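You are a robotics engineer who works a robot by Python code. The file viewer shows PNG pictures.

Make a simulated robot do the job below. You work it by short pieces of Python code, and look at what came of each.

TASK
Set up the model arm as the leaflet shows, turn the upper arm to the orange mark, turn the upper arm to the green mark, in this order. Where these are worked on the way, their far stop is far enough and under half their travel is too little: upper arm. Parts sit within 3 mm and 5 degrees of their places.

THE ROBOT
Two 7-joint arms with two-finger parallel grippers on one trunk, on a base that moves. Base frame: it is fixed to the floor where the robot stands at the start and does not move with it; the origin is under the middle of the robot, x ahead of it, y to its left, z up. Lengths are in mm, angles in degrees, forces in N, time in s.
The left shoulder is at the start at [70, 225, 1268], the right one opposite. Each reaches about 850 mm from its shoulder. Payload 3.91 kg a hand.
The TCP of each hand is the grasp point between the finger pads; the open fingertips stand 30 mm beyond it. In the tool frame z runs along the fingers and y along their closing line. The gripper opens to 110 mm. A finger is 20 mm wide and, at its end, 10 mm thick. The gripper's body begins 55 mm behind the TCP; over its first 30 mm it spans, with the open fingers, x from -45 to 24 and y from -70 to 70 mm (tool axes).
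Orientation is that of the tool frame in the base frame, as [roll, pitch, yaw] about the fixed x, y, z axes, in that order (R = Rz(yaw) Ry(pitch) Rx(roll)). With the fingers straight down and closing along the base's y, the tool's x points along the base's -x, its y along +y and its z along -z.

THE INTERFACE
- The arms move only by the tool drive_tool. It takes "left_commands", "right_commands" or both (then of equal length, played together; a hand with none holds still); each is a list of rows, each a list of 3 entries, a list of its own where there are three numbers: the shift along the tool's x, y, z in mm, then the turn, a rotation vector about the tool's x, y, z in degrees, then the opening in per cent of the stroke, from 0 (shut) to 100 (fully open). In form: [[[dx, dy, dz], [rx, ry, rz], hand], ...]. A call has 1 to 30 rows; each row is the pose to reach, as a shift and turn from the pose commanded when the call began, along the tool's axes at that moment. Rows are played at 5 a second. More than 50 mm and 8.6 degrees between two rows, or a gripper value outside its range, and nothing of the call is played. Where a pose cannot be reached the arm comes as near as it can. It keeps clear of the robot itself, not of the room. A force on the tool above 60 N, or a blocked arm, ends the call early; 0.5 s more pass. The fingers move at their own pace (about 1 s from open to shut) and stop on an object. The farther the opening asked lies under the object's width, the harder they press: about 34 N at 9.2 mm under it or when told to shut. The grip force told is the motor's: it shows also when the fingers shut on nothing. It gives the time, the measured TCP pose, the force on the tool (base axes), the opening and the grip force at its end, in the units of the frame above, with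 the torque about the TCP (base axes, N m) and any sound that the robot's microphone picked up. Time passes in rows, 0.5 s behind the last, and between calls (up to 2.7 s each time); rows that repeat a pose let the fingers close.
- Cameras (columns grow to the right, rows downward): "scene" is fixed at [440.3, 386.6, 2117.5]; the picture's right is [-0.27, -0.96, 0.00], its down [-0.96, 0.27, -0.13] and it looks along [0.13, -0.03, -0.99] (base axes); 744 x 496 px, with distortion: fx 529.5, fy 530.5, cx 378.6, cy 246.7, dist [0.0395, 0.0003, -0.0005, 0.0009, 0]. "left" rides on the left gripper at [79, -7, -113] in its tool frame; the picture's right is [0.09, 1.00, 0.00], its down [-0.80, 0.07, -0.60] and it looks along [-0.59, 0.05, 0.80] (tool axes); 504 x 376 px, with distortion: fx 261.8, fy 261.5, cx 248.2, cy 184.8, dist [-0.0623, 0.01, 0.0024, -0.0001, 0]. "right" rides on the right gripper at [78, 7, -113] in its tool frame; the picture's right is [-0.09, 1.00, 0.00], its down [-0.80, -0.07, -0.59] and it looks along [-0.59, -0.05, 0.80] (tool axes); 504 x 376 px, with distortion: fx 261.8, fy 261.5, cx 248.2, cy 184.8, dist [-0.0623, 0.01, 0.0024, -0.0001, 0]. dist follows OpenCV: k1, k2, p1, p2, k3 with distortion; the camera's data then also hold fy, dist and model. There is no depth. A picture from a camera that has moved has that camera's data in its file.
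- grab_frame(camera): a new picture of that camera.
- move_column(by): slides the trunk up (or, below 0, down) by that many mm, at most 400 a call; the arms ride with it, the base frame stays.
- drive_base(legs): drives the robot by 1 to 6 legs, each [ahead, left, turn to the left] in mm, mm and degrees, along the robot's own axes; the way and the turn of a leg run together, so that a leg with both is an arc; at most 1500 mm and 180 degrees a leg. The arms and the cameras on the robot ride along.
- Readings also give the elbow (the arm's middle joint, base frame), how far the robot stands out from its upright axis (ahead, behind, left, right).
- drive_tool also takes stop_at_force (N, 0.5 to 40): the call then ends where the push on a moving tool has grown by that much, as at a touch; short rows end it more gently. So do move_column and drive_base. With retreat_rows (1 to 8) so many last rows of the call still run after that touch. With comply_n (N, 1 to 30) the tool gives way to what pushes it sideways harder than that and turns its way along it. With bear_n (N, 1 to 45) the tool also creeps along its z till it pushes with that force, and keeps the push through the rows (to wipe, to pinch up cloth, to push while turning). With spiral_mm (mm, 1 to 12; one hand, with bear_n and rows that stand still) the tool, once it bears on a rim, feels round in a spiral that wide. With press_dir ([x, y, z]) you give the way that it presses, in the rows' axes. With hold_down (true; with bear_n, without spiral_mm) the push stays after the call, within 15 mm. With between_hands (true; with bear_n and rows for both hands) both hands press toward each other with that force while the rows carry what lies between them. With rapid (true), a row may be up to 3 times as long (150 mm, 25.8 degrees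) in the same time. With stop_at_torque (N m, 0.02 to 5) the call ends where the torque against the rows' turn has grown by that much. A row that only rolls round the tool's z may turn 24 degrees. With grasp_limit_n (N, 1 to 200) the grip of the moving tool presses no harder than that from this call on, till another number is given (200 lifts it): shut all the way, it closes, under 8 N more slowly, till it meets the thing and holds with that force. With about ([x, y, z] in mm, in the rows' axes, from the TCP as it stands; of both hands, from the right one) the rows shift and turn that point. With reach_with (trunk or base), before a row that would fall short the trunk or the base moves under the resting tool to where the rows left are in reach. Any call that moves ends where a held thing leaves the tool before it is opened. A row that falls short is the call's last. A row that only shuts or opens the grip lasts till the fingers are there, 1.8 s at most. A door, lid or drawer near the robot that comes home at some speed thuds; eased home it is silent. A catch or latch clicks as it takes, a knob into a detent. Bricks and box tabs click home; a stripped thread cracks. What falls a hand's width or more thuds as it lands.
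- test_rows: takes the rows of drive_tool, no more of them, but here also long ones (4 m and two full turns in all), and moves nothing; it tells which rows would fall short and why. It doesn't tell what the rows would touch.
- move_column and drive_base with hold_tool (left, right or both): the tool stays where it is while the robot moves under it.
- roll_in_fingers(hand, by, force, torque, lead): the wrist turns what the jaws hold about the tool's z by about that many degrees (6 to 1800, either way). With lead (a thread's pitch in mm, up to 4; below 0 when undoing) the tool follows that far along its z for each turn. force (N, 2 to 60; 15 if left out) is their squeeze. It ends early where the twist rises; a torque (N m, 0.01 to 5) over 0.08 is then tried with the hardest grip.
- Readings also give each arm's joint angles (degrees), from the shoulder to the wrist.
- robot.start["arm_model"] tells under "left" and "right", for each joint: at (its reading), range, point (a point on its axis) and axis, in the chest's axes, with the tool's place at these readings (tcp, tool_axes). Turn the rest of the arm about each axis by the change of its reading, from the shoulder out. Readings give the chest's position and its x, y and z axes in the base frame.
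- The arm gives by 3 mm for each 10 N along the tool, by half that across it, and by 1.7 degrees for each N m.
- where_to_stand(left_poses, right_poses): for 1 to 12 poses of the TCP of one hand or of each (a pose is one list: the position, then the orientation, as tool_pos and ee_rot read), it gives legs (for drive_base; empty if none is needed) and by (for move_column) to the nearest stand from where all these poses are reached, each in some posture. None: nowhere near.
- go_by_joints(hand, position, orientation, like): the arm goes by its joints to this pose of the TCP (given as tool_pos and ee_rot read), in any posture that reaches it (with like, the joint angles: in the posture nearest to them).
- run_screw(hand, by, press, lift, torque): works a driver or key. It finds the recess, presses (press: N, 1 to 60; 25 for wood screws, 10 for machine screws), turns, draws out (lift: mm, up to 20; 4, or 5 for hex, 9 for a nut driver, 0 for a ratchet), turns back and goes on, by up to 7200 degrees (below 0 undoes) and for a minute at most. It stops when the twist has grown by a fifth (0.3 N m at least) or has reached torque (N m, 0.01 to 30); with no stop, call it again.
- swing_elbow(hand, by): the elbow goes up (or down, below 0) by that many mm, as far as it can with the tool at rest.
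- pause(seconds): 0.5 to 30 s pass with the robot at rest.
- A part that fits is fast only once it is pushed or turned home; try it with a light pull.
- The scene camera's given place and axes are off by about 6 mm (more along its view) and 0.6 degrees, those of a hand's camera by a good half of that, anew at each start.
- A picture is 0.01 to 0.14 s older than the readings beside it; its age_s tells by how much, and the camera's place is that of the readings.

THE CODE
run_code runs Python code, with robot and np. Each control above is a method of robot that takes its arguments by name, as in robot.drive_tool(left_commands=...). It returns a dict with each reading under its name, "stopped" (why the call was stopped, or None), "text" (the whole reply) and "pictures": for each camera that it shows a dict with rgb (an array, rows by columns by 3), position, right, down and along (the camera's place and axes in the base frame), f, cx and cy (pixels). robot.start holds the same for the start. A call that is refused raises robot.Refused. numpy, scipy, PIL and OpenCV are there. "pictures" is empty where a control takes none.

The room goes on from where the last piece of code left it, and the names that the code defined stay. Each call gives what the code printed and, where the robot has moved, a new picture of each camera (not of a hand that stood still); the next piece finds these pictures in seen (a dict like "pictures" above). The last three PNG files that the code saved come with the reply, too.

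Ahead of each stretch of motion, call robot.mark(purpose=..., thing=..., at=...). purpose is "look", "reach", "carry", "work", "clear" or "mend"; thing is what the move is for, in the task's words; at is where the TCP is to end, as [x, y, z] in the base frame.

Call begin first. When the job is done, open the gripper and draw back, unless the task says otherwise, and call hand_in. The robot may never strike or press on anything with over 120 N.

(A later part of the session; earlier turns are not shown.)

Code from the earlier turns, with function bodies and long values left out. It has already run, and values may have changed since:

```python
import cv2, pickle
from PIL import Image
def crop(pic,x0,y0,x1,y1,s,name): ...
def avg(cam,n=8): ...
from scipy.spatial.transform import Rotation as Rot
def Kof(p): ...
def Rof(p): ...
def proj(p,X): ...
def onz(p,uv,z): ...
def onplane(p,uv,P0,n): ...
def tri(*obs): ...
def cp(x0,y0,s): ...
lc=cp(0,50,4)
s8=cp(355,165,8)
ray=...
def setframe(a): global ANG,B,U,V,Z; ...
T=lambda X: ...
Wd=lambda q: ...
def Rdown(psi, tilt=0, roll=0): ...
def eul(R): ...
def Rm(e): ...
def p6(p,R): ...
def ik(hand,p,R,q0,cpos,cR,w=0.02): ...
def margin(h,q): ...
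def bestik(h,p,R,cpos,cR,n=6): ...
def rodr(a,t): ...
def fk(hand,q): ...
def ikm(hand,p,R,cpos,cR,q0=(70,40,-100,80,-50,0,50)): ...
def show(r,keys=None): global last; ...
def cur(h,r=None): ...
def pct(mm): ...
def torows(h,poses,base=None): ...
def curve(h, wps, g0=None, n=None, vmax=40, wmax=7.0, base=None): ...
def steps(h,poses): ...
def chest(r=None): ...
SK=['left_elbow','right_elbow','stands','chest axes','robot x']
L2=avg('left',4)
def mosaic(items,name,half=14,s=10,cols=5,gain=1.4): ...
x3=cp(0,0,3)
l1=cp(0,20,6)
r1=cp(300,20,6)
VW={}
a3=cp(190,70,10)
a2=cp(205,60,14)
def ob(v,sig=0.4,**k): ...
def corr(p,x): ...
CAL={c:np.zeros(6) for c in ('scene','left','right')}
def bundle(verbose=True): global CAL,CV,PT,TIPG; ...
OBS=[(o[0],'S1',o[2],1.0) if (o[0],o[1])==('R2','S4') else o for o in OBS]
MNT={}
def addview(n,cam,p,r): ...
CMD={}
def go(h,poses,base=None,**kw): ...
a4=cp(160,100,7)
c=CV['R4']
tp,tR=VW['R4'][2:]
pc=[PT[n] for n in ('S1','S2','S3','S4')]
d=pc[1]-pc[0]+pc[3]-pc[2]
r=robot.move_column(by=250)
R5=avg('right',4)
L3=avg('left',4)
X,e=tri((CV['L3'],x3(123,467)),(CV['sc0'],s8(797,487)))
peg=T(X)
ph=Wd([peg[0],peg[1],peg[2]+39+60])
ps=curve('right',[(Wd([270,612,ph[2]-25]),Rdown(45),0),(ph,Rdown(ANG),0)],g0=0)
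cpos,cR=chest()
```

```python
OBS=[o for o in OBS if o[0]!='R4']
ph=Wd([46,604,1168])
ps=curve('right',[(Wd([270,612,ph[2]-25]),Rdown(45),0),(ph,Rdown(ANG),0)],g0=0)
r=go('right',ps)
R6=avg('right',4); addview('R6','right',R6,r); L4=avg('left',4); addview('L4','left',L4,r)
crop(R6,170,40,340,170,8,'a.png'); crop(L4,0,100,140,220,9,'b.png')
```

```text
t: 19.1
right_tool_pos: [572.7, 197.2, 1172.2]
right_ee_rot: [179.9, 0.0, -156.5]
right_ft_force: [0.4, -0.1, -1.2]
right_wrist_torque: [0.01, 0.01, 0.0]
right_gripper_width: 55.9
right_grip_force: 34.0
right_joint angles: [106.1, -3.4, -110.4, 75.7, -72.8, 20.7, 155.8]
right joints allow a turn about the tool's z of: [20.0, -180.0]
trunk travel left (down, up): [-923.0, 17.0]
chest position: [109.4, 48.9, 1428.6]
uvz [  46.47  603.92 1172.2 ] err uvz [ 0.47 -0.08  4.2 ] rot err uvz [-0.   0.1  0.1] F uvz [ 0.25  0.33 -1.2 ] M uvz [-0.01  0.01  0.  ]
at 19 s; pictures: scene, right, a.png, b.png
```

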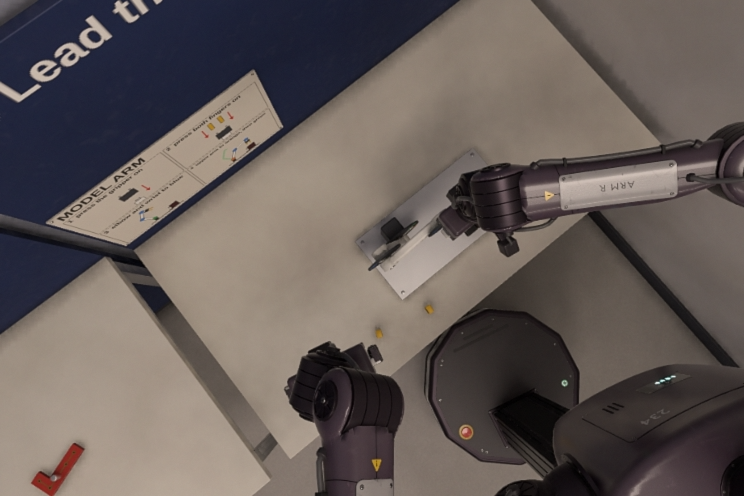

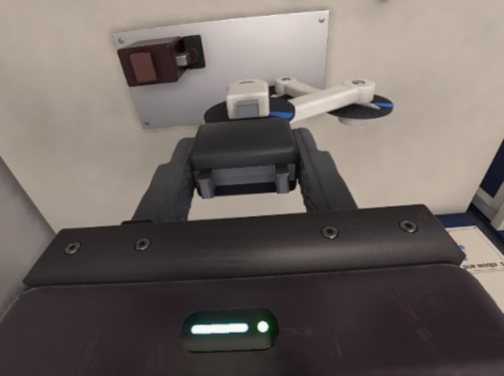

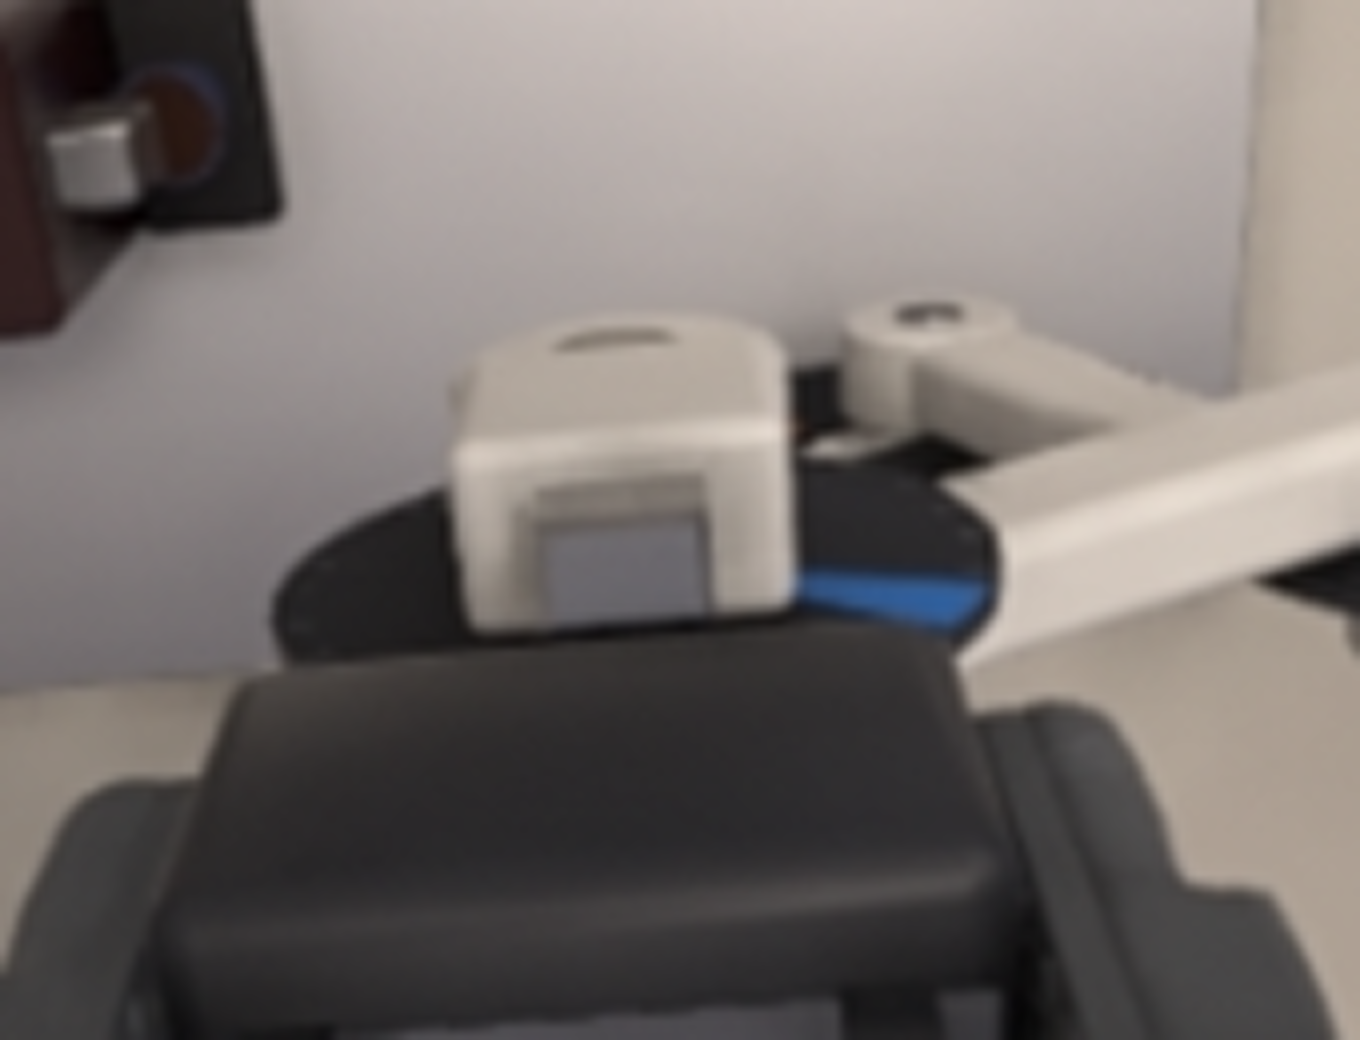

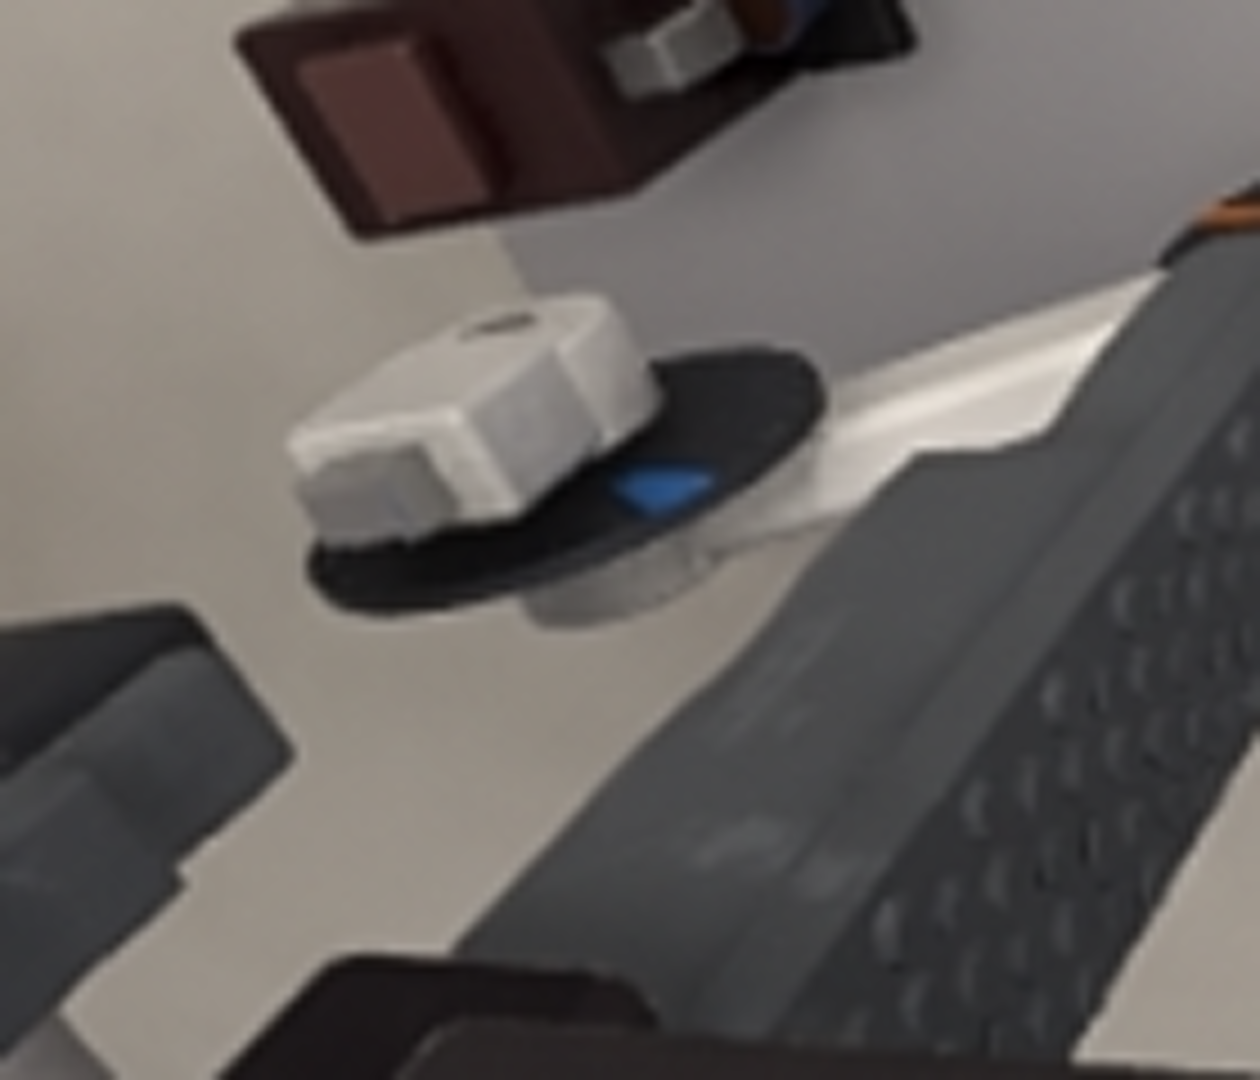

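```python
a6=cp(170,40,8); l3=cp(20,115,14); l4=cp(0,100,9)
it=[(CV['R6'],proj(CV['R6'],PT[n])[0]) for n in ('S1','S3','S4','C1','C3','C4','EP','SP')]+[(CV['L4'],proj(CV['L4'],PT[n])[0]) for n in ('S1','S2','S3','C1','C2','EP','SP')]
mosaic(it,'a.png',half=7,s=20,gain=1.1)
for i,(p,q) in enumerate(it): print(i,np.array(q))
for nm,o in dict(fl=[('R6',a6(455,447)),('L3',l3(170,485)),('L4',l4(287,440))],fr=[('R6',a6(790,430)),('L3',l3(440,440)),('L4',l4(463,412))],br=[('R6',a6(797,612)),('L3',l3(535,600)),('L4',l4(523,512))],pin=[('R6',a6(615,341)),('L3',l3(500,303)),('L4',l4(497,325))],peg=[('R6',a6(627,572)),('L3',l3(290,590)),('sc0',s8(797,487))]).items():
    X,e=tri(*[(CV[v],q) for v,q in o]); print(nm,T(X),e)
```

```text
0 [321.58  19.13]
1 [120.67  40.5 ]
2 [146.8  122.84]
3 [329.41   9.95]
4 [111.85  33.16]
5 [143.05 128.95]
6 [357.61  82.93]
7 [285.95  79.6 ]
8 [175.68  64.61]
9 [193.59 128.07]
10 [39.43 90.34]
11 [179.93  57.52]
12 [199.84 132.02]
13 [154.72 121.59]
14 [150.39 112.52]
fl [  60.73  596.44 1067.  ] [1.81 0.77 1.06]
fr [  25.88  596.78 1067.37] [0.94 0.21 0.74]
br [  26.06  616.52 1067.72] [0.82 0.4  0.43]
pin [  43.96  595.89 1030.07] [0.86 0.4  0.76]
peg [  44.55  606.32 1077.4 ] [0.8  0.91 1.12]
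at 19 s; pictures: a.png
```

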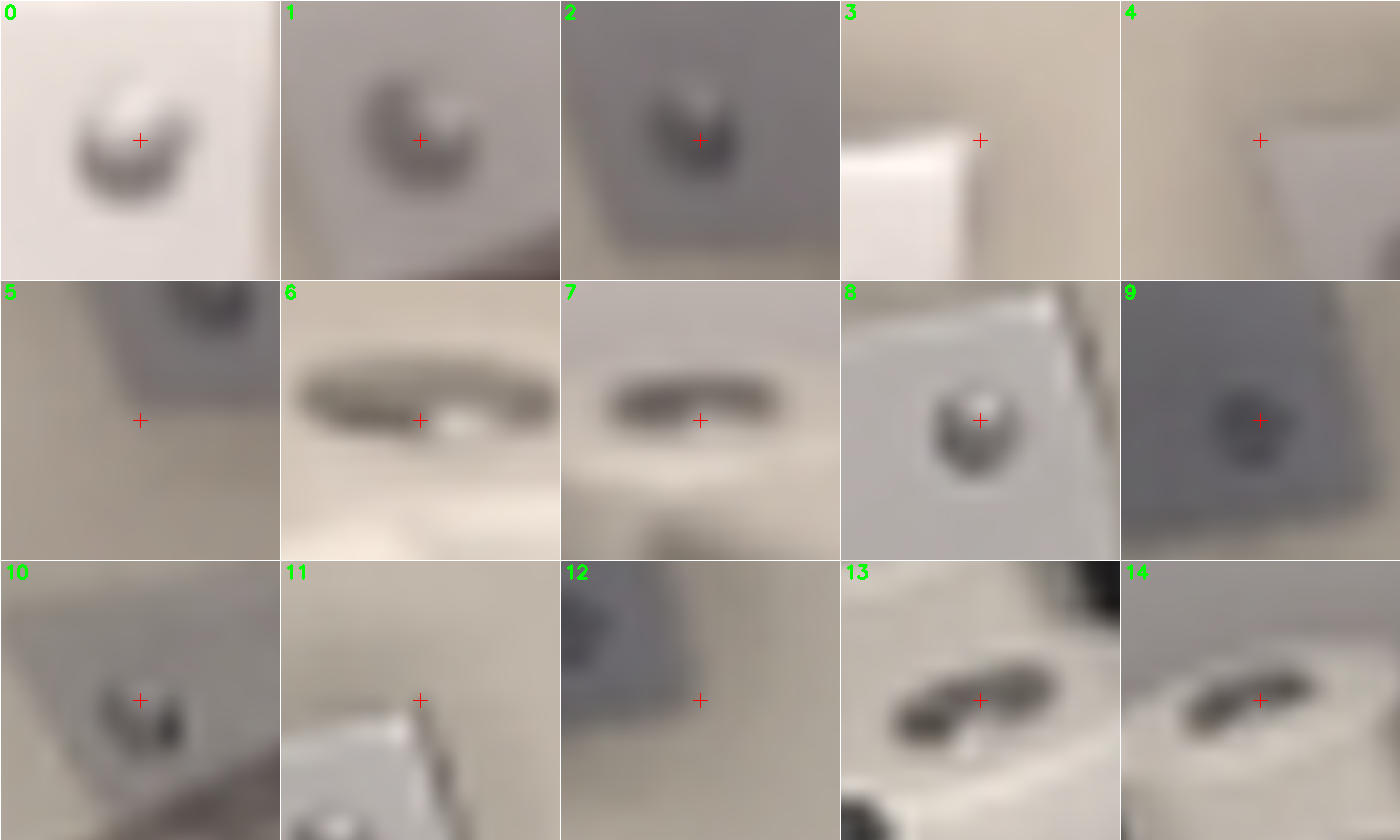

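```python
ob('R6',S1=(321.2,19.3),S3=(120.67,40.2),S4=(146.55,122.3),C1=(329,9.5),C3=(111.6,32.7),C4=(142.9,128.5),EP=(358,82.1),SP=(285.65,78.9),WP=a6(615,341),Wfl=a6(455,447),Wfr=a6(790,430),Wbr=a6(797,612),PEG=a6(627,572))
ob('L4',S1=(175.5,65.1),S2=(193.3,128.5),S3=(39.5,91.2),C1=(179.4,58.2),C2=(199.8,132.6),EP=(154.5,122),SP=(149.9,112.7),WP=l4(497,325),Wfl=l4(287,440),Wfr=l4(463,412),Wbr=l4(523,512))
ob('L3',WP=l3(500,303),Wfl=l3(170,485),Wfr=l3(440,440),Wbr=l3(535,600)); ob('L3',sig=.8,PEG=l3(290,590)); ob('sc0',PEG=s8(797,487))
bundle(False)
for n in ('SP','EP','WP','Wfl','Wfr','Wbr','PEG','TL','TR'): print(n,T(PT[n]))
print('peg corners',[T(onz(CV['R6'],a6(*q),PT['PEG'][2])) for q in [(545,527),(703,517),(710,617),(552,627)]])
tp,tR=VW['R4'][2:]
def tri2(obs):
    A=np.zeros((2,2));b=np.zeros(2);rs=[]
    for v,(q1,q2) in obs:
        o,d1=ray(CV[v],q1);_,d2=ray(CV[v],q2); n=tR.T@np.cross(d1,d2); o=tR.T@(o-tp); k=np.linalg.norm(n[[0,2]]); rs.append((n[[0,2]]/k,n@o/k))
    A=np.array([r[0] for r in rs]);b=np.array([r[1] for r in rs]); x=np.linalg.lstsq(A,b,rcond=None)[0]; return x,A@x-b
print('rail near',tri2([('R2',(a2(385,463),a2(845,428))),('R3',(a3(365,628),a3(835,591))),('R4',(a4(370,487),a4(800,453)))]))
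print('rail far',tri2([('R2',(a2(400,615),a2(845,585))),('R3',(a3(390,765),a3(840,731))),('R4',(a4(395,604),a4(805,571)))]))
print('top far',tri2([('R2',(a2(400,728),a2(845,690))),('R3',(a3(400,862),a3(840,824))),('R4',(a4(395,674),a4(805,644)))]))
print('bottom near',tri2([('R2',(a2(300,197),a2(890,153))),('R3',(a3(300,316),a3(860,272))),('R4',(a4(320,168),a4(830,123)))]))
print('table in tool',tR.T@(np.array([760,-202,721.5])-tp))
```

```text
cost 40.41800954011916 148 {'scene': array([-4.59,  0.5 , -3.08,  0.03, -0.12, -0.05]), 'left': array([ 1.17,  0.55,  5.81,  0.18, -0.24, -0.26]), 'right': array([1.6 , 2.03, 1.96, 0.03, 0.26, 0.21])} [-0.4   1.22 -1.36]
sd [0.24 1.06 1.87 0.1  0.07 0.07 0.27 1.05 1.9  0.08 0.07 0.06 0.16 0.7  1.89]
SP [-22.35 657.74 796.64]
EP [-93.93 627.47 951.37]
WP [  43.92  596.01 1029.18]
Wfl [  60.82  596.27 1065.74]
Wfr [  25.82  596.87 1066.57]
Wbr [  25.98  616.62 1067.06]
PEG [  43.84  606.53 1077.6 ]
TL [500.9  630.94 768.53]
TR [473.17 604.15 768.79]
peg corners [array([  51.63,  601.06, 1077.6 ]), array([  35.63,  601.46, 1077.6 ]), array([  35.62,  612.16, 1077.6 ]), array([  52.08,  611.77, 1077.6 ])]
rail near (array([ 7.93, -5.23]), array([-0.31,  0.62, -0.31]))
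rail far (array([-2.82, -4.31]), array([-0.38,  0.76, -0.39]))
top far (array([-11.48,  -1.82]), array([-0.34,  0.68, -0.35]))
bottom near (array([17.49, 29.51]), array([-0.28,  0.61, -0.33]))
table in tool [ 0.45  0.36 40.  ]
at 19 s; pictures: none, as the robot has not moved
```

```python
E={'rail near':([('R2',(a2(385,463),a2(845,428))),('R3',(a3(365,628),a3(835,591))),('R4',(a4(370,487),a4(800,453)))],(-2,0,2)),
'rail far':([('R2',(a2(400,615),a2(845,585))),('R3',(a3(390,765),a3(840,731))),('R4',(a4(395,604),a4(805,571)))],(-2,0,2)),
'top far':([('R2',(a2(400,728),a2(845,690))),('R3',(a3(400,862),a3(840,824))),('R4',(a4(395,674),a4(805,644)))],(-1,1,3)),
'bottom near':([('R2',(a2(300,197),a2(890,153))),('R3',(a3(300,316),a3(860,272))),('R4',(a4(320,168),a4(830,123)))],(36,38,40))}
for k,(obs,zs) in E.items():
    for z in zs: print(k,z,[ (tR.T@(onplane(CV[v],np.mean(q,0),tp+tR[:,2]*z,tR[:,2])-tp))[0].round(2) for v,q in obs])
tp6,tR6=VW['R6'][2:]
for z in (36,38,40): print(z,[T(onplane(CV['R6'],a6(*q),tp6+tR6[:,2]*z,tR6[:,2])) for q in [(280,671),(900,617),(232,690),(955,645)]])
for u in (16,18): print([T(onplane(CV['L4'],l4(*q),U*u,U)) for q in [(183,603)]])
for u in (7,10): print([T(onplane(CV['L4'],l4(*q),U*u,U)) for q in [(200,645),(295,755)]])
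print(T(tp6),T(CV['R6']['position']-corr(VW['R6'][1],CAL['right'])['position']))
```

```text
rail near -2 [np.float64(6.63), np.float64(7.11), np.float64(5.5)]
rail near 0 [np.float64(6.04), np.float64(6.2), np.float64(4.23)]
rail near 2 [np.float64(5.45), np.float64(5.3), np.float64(2.97)]
rail far -2 [np.float64(-4.01), np.float64(-3.18), np.float64(-4.98)]
rail far 0 [np.float64(-4.69), np.float64(-4.22), np.float64(-6.43)]
rail far 2 [np.float64(-5.36), np.float64(-5.25), np.float64(-7.89)]
top far -1 [np.float64(-12.15), np.float64(-11.17), np.float64(-12.57)]
top far 1 [np.float64(-12.89), np.float64(-12.3), np.float64(-14.14)]
top far 3 [np.float64(-13.63), np.float64(-13.43), np.float64(-15.72)]
bottom near 36 [np.float64(15.7), np.float64(15.98), np.float64(14.41)]
bottom near 38 [np.float64(15.25), np.float64(15.34), np.float64(13.59)]
bottom near 40 [np.float64(14.8), np.float64(14.69), np.float64(12.77)]
36 [array([  69.13,  589.86, 1136.15]), array([  22.3 ,  589.77, 1136.24]), array([  73.06,  591.04, 1136.14]), array([  18.2 ,  592.35, 1136.25])]
38 [array([  69.54,  590.69, 1134.15]), array([  22.08,  590.6 , 1134.24]), array([  73.52,  591.88, 1134.14]), array([  17.92,  593.21, 1134.25])]
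40 [array([  69.95,  591.51, 1132.15]), array([  21.87,  591.42, 1132.24]), array([  73.98,  592.72, 1132.14]), array([  17.65,  594.06, 1132.25])]
[array([  16.  ,  589.98, 1139.48])]
[array([  18.  ,  590.77, 1137.77])]
[array([   7.  ,  592.22, 1148.96]), array([   7.  ,  612.42, 1147.26])]
[array([  10.  ,  593.46, 1146.41]), array([  10.  ,  613.86, 1144.69])]
[  46.47  603.92 1172.2 ] [-0.03  0.29  0.16]
at 19 s; pictures: none, as the robot has not moved
```

```python
RA=Rdown(ANG)
tg=np.array([44.4,605.8])
robot.mark(purpose='carry',thing='gripper',at=[float(x) for x in Wd([*tg,1106.5])])
r=go('right',curve('right',[(Wd([*tg,1124]),RA,0)],g0=0,n=4))
p,R=cur('right'); base=(0.5*(p+CMD['right'][0]),Rot.from_matrix([R,RA]).mean().as_matrix())
ps=[(Wd([*tg,z]),RA,0) for z in np.arange(1122,1101,-2.0)]
r=go('right',ps,base=base,stop_at_force=6)
R7=avg('right',2); addview('R7','right',R7,r); L5=avg('left',4); addview('L5','left',L5,r)
crop(L5,0,100,140,220,9,'b.png')
```

```text
t: 20.3
right_tool_pos: [572.1, 199.4, 1123.6]
right_ee_rot: [179.9, 0.0, -156.5]
right_ft_force: [0.4, -0.4, -0.9]
right_wrist_torque: [-0.02, 0.02, 0.0]
right_gripper_width: 55.9
right_grip_force: 34.2
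right_joint angles: [100.5, -4.6, -112.9, 73.7, -69.5, 16.5, 155.6]
right joints allow a turn about the tool's z of: [20.0, -160.0]
trunk travel left (down, up): [-923.0, 17.0]
chest position: [109.5, 49.1, 1428.6]
uvz [  44.21  604.24 1123.6 ] err uvz [-0.19 -1.56 -0.4 ] rot err uvz [-0.   0.1  0.1] F uvz [ 0.53  0.21 -0.9 ] M uvz [-0.03 -0.01  0.  ]
t: 23.3
right_tool_pos: [574.7, 199.4, 1105.4]
right_ee_rot: [179.9, 0.0, -157.0]
right_ft_force: [0.7, 0.0, 0.5]
right_wrist_torque: [-0.02, -0.06, 0.01]
right_gripper_width: 55.9
right_grip_force: 33.9
right_joint angles: [99.3, -5.7, -115.0, 72.2, -67.6, 16.3, 156.1]
right joints allow a turn about the tool's z of: [20.0, -150.0]
trunk travel left (down, up): [-923.0, 17.0]
chest position: [110.3, 48.8, 1428.5]
heard: snap
stopped in row 11 (right hand): the force on the tool changed by as much as was asked; the commanded pose now lies on the row's line, as far along as the tool got
uvz [  45.24  606.62 1105.4 ] err uvz [0.84 0.82 3.4 ] rot err uvz [ 0.   0.1 -0.4] F uvz [0.28 0.64 0.5 ] M uvz [ 0.05 -0.04  0.01]
at 23 s; pictures: scene, right, b.png
```

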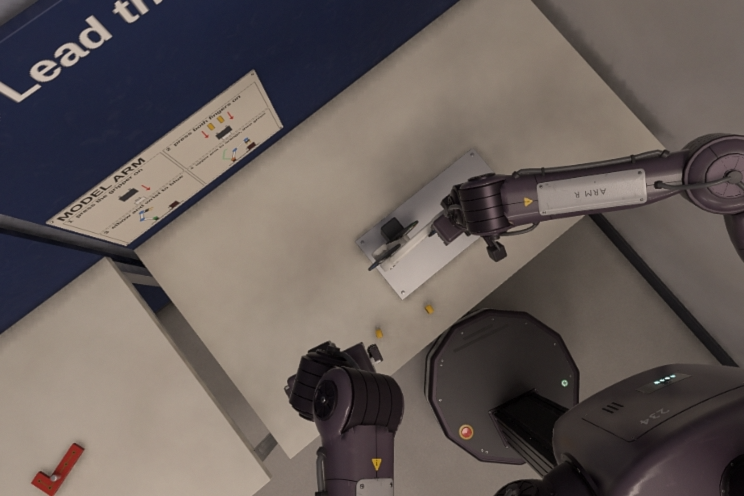

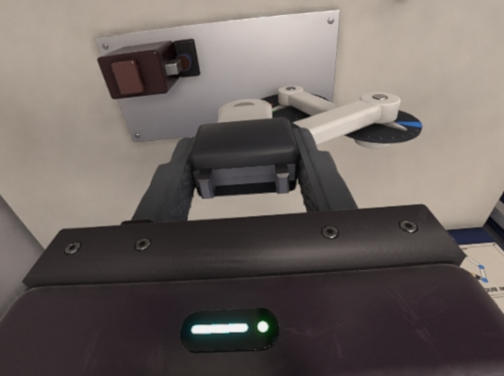

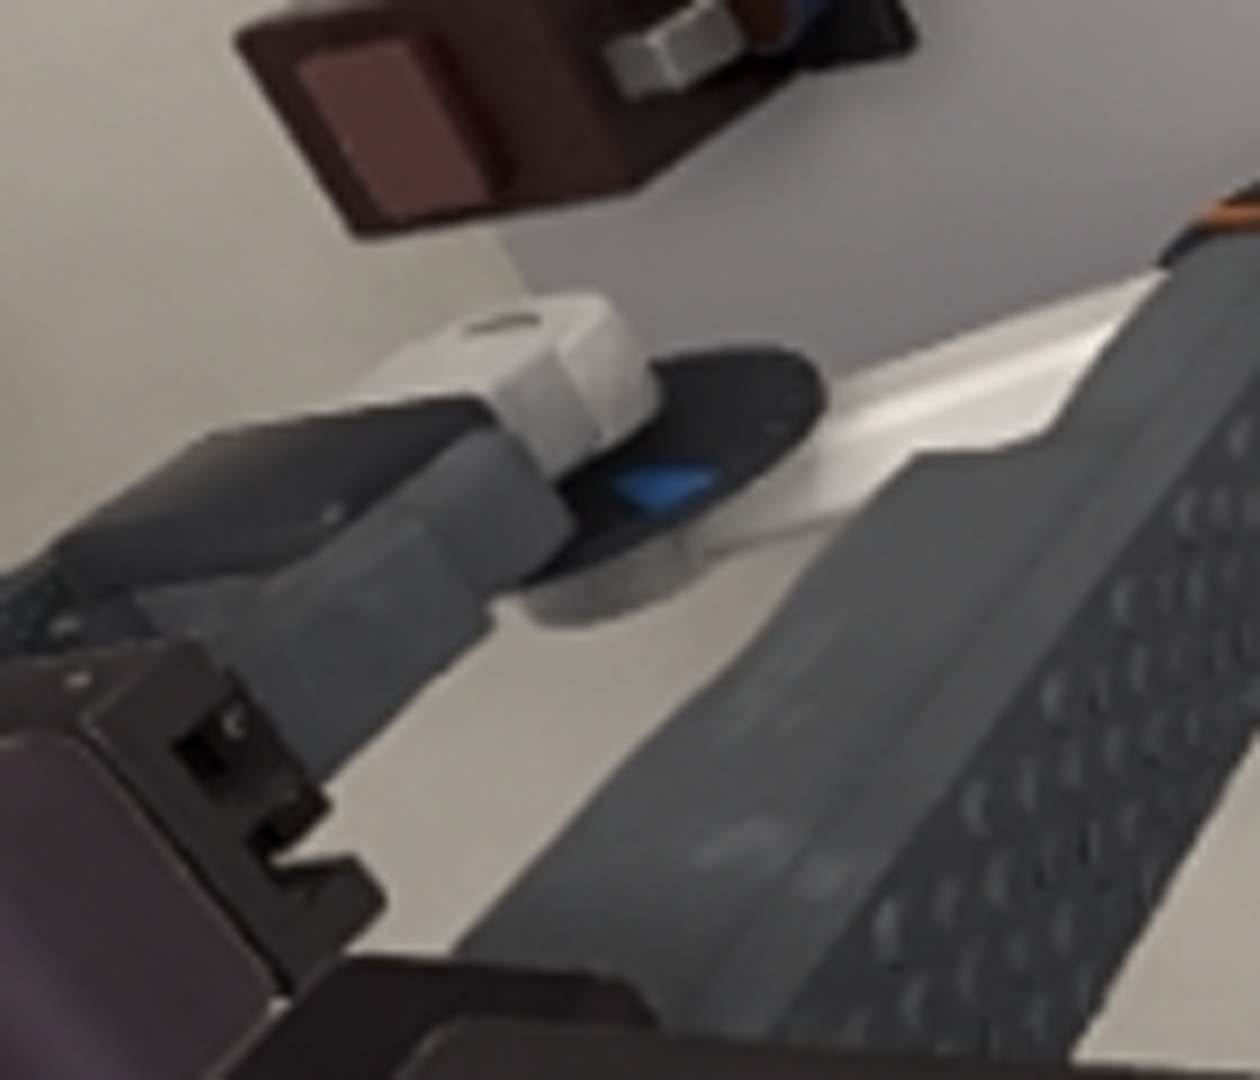

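```python
p,R=cur('right'); pseat=p.copy()
robot.mark(purpose='work',thing='gripper',at=[float(x) for x in p])
r=go('right',[(p+Z*d,R,0) for d in (0.6,1.2,1.8,1.8,1.8)],stop_at_force=5)
L6=avg('left',4); addview('L6','left',L6,r); R8=avg('right',2); addview('R8','right',R8,r)
crop(L6,0,100,140,220,9,'b.png')
```

```text
t: 24.4
right_tool_pos: [574.7, 199.6, 1105.5]
right_ee_rot: [179.9, 0.0, -157.0]
right_ft_force: [-1.0, -1.6, -3.1]
right_mean force: [0.03, -1.59, -3.77]
right_wrist_torque: [-0.05, -0.07, 0.0]
right_gripper_width: 55.9
right_grip_force: 33.9
right_joint angles: [99.3, -5.9, -115.0, 72.0, -67.7, 16.4, 156.1]
right joints allow a turn about the tool's z of: [20.0, -150.0]
trunk travel left (down, up): [-923.0, 17.0]
chest position: [110.5, 48.4, 1428.4]
uvz [  45.06  606.7  1105.5 ] err uvz [-0.18  0.08 -1.7 ] rot err uvz [0. 0. 0.] F uvz [ 1.07 -1.55 -3.1 ] M uvz [ 0.04 -0.07  0.  ]
at 24 s; pictures: scene, b.png
```

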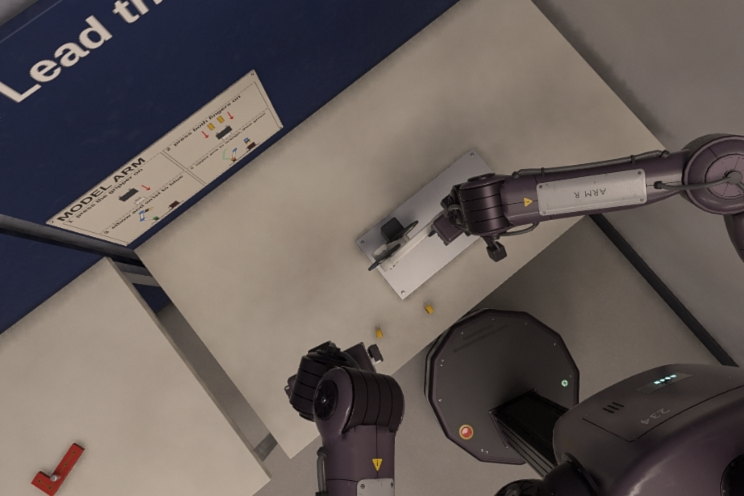

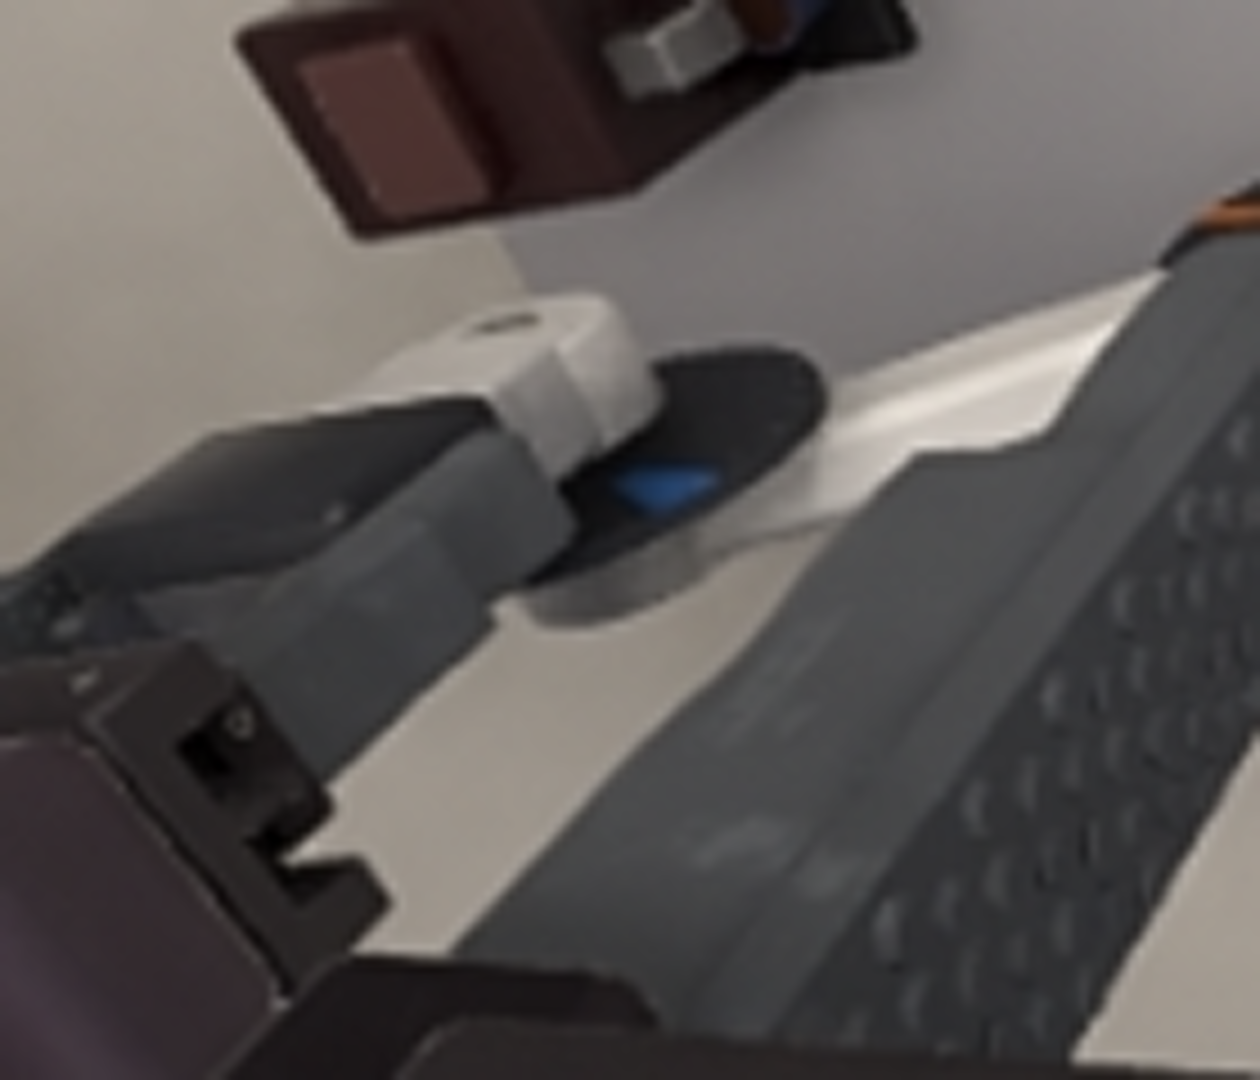

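```python
for v in ('R7','R8'):
    c=CV[v]; tp_,tR_=VW[v][2:]
    print(v,[T(onplane(c,a4(*q),tp_-tR_[:,2]*10.5,tR_[:,2])) for q in [(319,633),(858,597)]], T(tp_+tR_@np.array([-0.8,-0.5,0])))
print('shift in hand',cv2.phaseCorrelate(R5['rgb'][150:195,195:295].mean(2),R8['rgb'][150:195,195:295].mean(2)))
crop(R7,260,70,440,160,8,'a.png')
crop(L2,80,30,220,85,10,'b.png')
def campose(cam_uvz,psi,tilt,h,roll=0):
    R=Rdown(psi,tilt,roll); return Wd(cam_uvz)-R@MNT[h][0],R
cpos,cR=chest()
a=np.radians(12); po,Ro=campose([44+265*np.sin(a),606-265*np.cos(a),1085],ANG+12,60,'right'); print(T(po))
p,R=cur('right')
ps=[(pseat,R,0),(pseat,R,75)]+curve('right',[(Wd([45,590,1160]),Rdown(ANG,8),85),(Wd([60,500,1140]),Rdown(ANG+8,40),100),(po,Ro,100)],g0=75,base=(pseat,R)); print(steps('right',ps))
print(robot.test_rows(right_commands=torows('right',ps))['text'])
ext=[(Wd([44,584,1050]),Rdown(ANG,90),50)]+[(Wd([44-20*k,584,1050+8*k]),Rdown(ANG,90,30*k),50) for k in range(1,5)]
print(robot.test_rows(right_commands=torows('right',ps+ext))['text'])
for q in [(po,Ro)]+ext: print(ikm('right',q[0],q[1],cpos,cR,q0=(30,10,-60,90,0,0,50)))
for q in ([-71,498,765],[-211,527,765]): print(ikm('left',Wd(q),Rdown(-70),cpos,cR))
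```

```text
R7 [array([  64.51,  607.4 , 1115.88]), array([  26.64,  608.01, 1115.92])] [  45.75  607.42 1105.4 ]
R8 [array([  64.32,  607.48, 1115.99]), array([  26.45,  608.1 , 1116.01])] [  45.56  607.5  1105.5 ]
shift in hand ((-0.18942484782626678, 0.4606494379541459), 0.8561210160578807)
[  77.3   482.51 1096.38]
(14, np.float64(31.826556684417074), np.float64(6.374443642472703))
every row is in reach
right hand would fall short: row 15, 16, 17, 18, 19 (row 15: joint 3, 7 at its end (1 is at the shoulder); short by 9.0 mm and 2.0 degrees; another posture of the arm reaches the last pose; with reach_with the robot looks for a place from which the rows are in reach)
(array([-11.86,  26.21, -58.34, 127.4 ,  38.74, -38.78,  -3.71]), np.float64(0.006666419431081094), np.float64(16.60069018457446))
(array([ -0.58,   6.09, -62.34,  85.24,  49.24,   5.21,   9.45]), np.float64(0.006611304253145135), np.float64(29.09113339327741))
(array([  0.31,   3.73, -64.48,  84.26,  51.22,   4.28,  38.22]), np.float64(0.007280577988654109), np.float64(26.728324976751423))
(array([  1.3 ,   1.23, -66.64,  82.96,  53.28,   3.36,  67.2 ]), np.float64(0.007402031254827256), np.float64(24.234407694594054))
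(array([  2.38,  -1.39, -68.83,  81.32,  55.41,   2.4 ,  96.39]), np.float64(0.006868620875639905), np.float64(21.605726660957217))
(array([  3.47,  -4.19, -70.93,  79.36,  57.5 ,   1.48, 125.76]), np.float64(0.00619557983636441), np.float64(18.80726022576389))
(array([ 38.38,  28.96, -93.47,  67.98, -42.79, -28.78,  37.81]), np.float64(0.006691287327782297), np.float64(41.2124758386258))
(array([ 36.37,  45.18, -91.56,  69.62, -37.57, -19.22,  25.57]), np.float64(0.006691188918970426), np.float64(46.431356331605116))
at 24 s; pictures: scene, a.png, b.png
```

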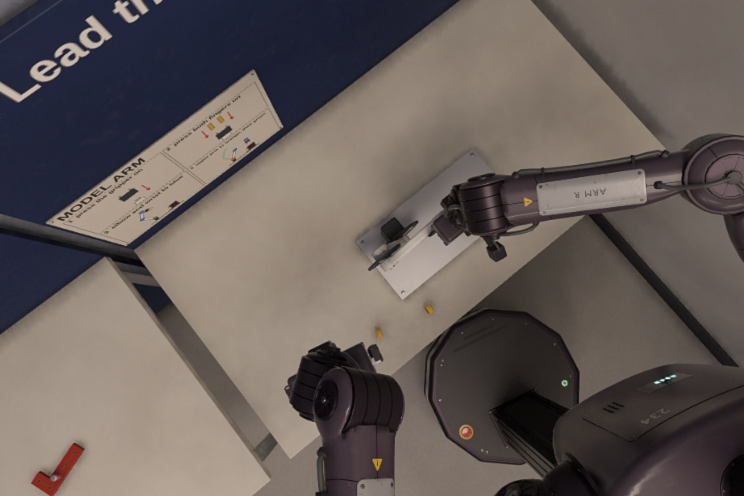

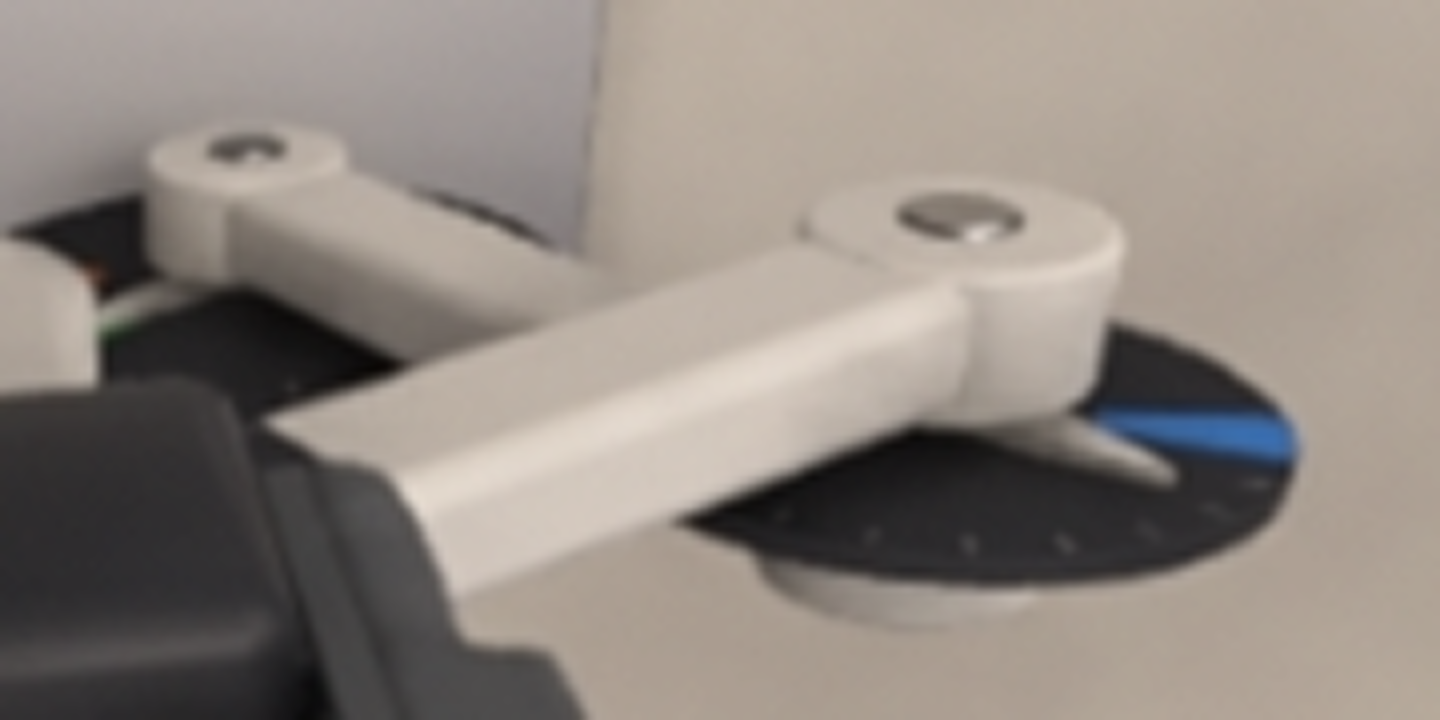

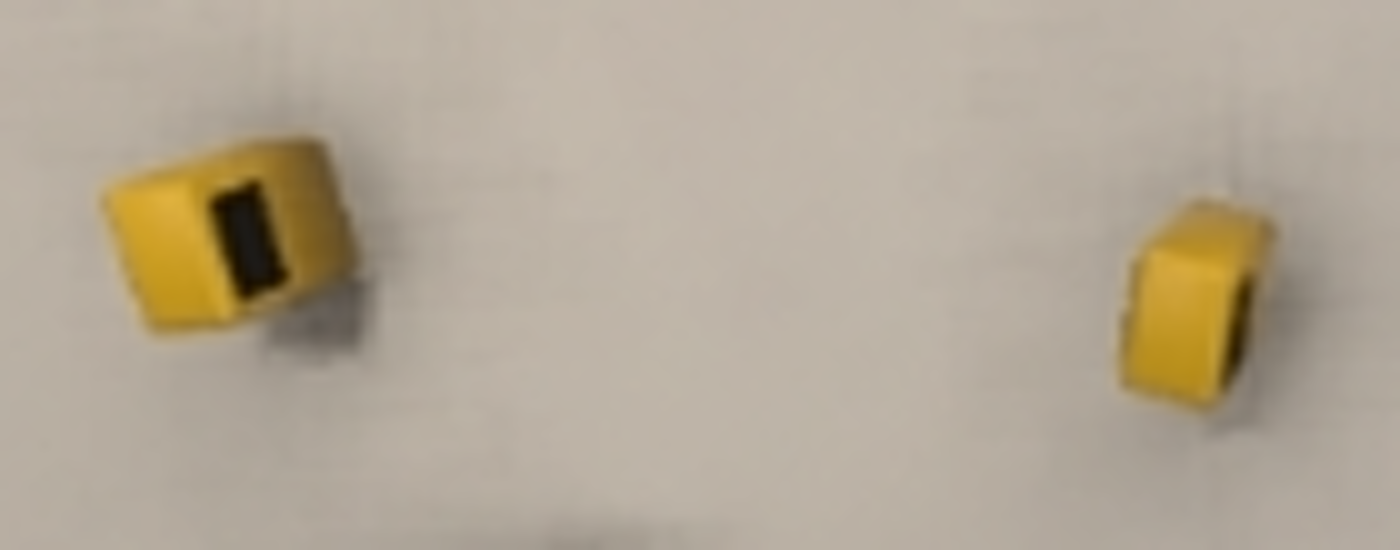

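```python
def retreat(adeg,dist,zc,tilt):
    a=np.radians(adeg); po,Ro=campose([44+dist*np.sin(a),606-dist*np.cos(a),zc],ANG+adeg,tilt,'right'); q=T(po)
    ps=[(pseat,R,0),(pseat,R,75)]+curve('right',[(Wd([48,604,1160]),Rdown(ANG+8,0),85),(Wd([0.4*48+0.6*q[0]+10,0.6*604+0.4*q[1],1165]),Rdown(ANG+adeg*.8,tilt*.4),100),(po,Ro,100)],g0=75,base=(pseat,R))
    return ps,po,Ro
ext=[(Wd([50,520,1050]),Rdown(ANG+3,88),50),(Wd([44,584,1050]),Rdown(ANG,90),50)]+[(Wd([44-20*k,584,1050+8*k]),Rdown(ANG,90,32*k),50) for k in range(1,5)]
for cfg in [(30,280,1110,55),(40,300,1110,55),(50,300,1110,55),(40,330,1080,62)]:
    ps,po,Ro=retreat(*cfg); print(cfg,T(po),steps('right',ps)); print(robot.test_rows(right_commands=torows('right',ps+ext))['text'])
```

```text
(30, 280, 1110, 55) [ 121.1   486.26 1109.37] (16, np.float64(30.09830000902426), np.float64(6.841831263478546))
every row is in reach
(40, 300, 1110, 55) [ 153.58  486.15 1109.37] (17, np.float64(30.32075448622065), np.float64(6.641760549970355))
every row is in reach
(50, 300, 1110, 55) [ 172.72  507.   1109.37] (18, np.float64(30.71963291022906), np.float64(6.666651139249587))
every row is in reach
(40, 330, 1080, 62) [ 173.47  462.44 1096.17] (18, np.float64(30.450578183452503), np.float64(6.715355650657033))
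every row is in reach
at 24 s; pictures: scene
```

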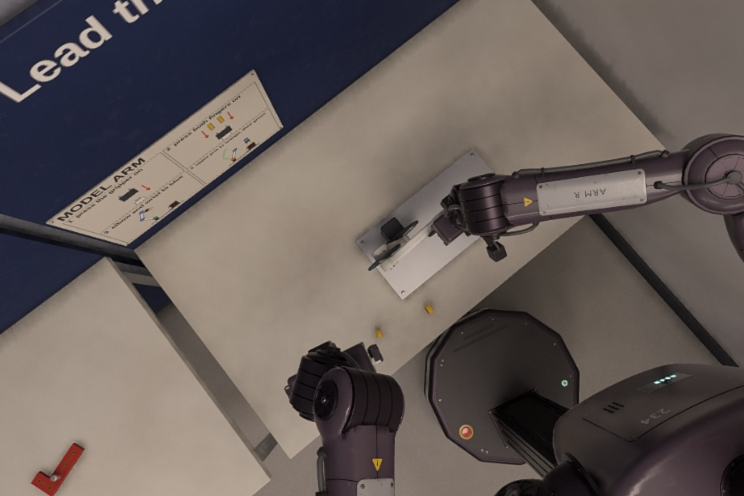

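```python
ps,po,Ro=retreat(30,272,1105,57)
print(robot.test_rows(right_commands=torows('right',ps+ext))['text'])
robot.mark(purpose='clear',thing='gripper',at=[float(x) for x in po])
r=go('right',ps,base=CMD['right'][:2])
R9=avg('right',4); addview('R9','right',R9,r); L7=avg('left',4); addview('L7','left',L7,r)
def big(p,name,s=3,rot=True,gain=1.2):
    im=cv2.resize(np.clip(p['rgb']*gain,0,255).astype(np.uint8),None,fx=s,fy=s,interpolation=cv2.INTER_CUBIC); Image.fromarray(im[::-1,::-1] if rot else im).save(name)
big(R9,'a.png',rot=False); crop(L7,0,100,140,220,9,'b.png')
```

```text
every row is in reach
t: 29.2
right_tool_pos: [497.3, 88.9, 1108.3]
right_ee_rot: [-180.0, 56.9, -126.1]
right_ft_force: [-0.1, -0.4, 0.0]
right_wrist_torque: [0.02, 0.0, 0.01]
right_gripper_width: 98.5
right_grip_force: 0.0
right_joint angles: [82.2, 50.7, -133.0, 131.5, 20.5, -38.3, 69.7]
right joints allow a turn about the tool's z of: [110.0, -250.0]
trunk travel left (down, up): [-923.0, 17.0]
chest position: [109.1, 46.2, 1426.6]
uvz [ 115.91  491.71 1108.3 ] err uvz [-1.22 -1.43 -0.88] rot err uvz [-0.09 -0.05  0.5 ] F uvz [ 0.33 -0.25  0.  ] M uvz [0.01 0.02 0.01]
at 29 s; pictures: scene, right, a.png, b.png
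```

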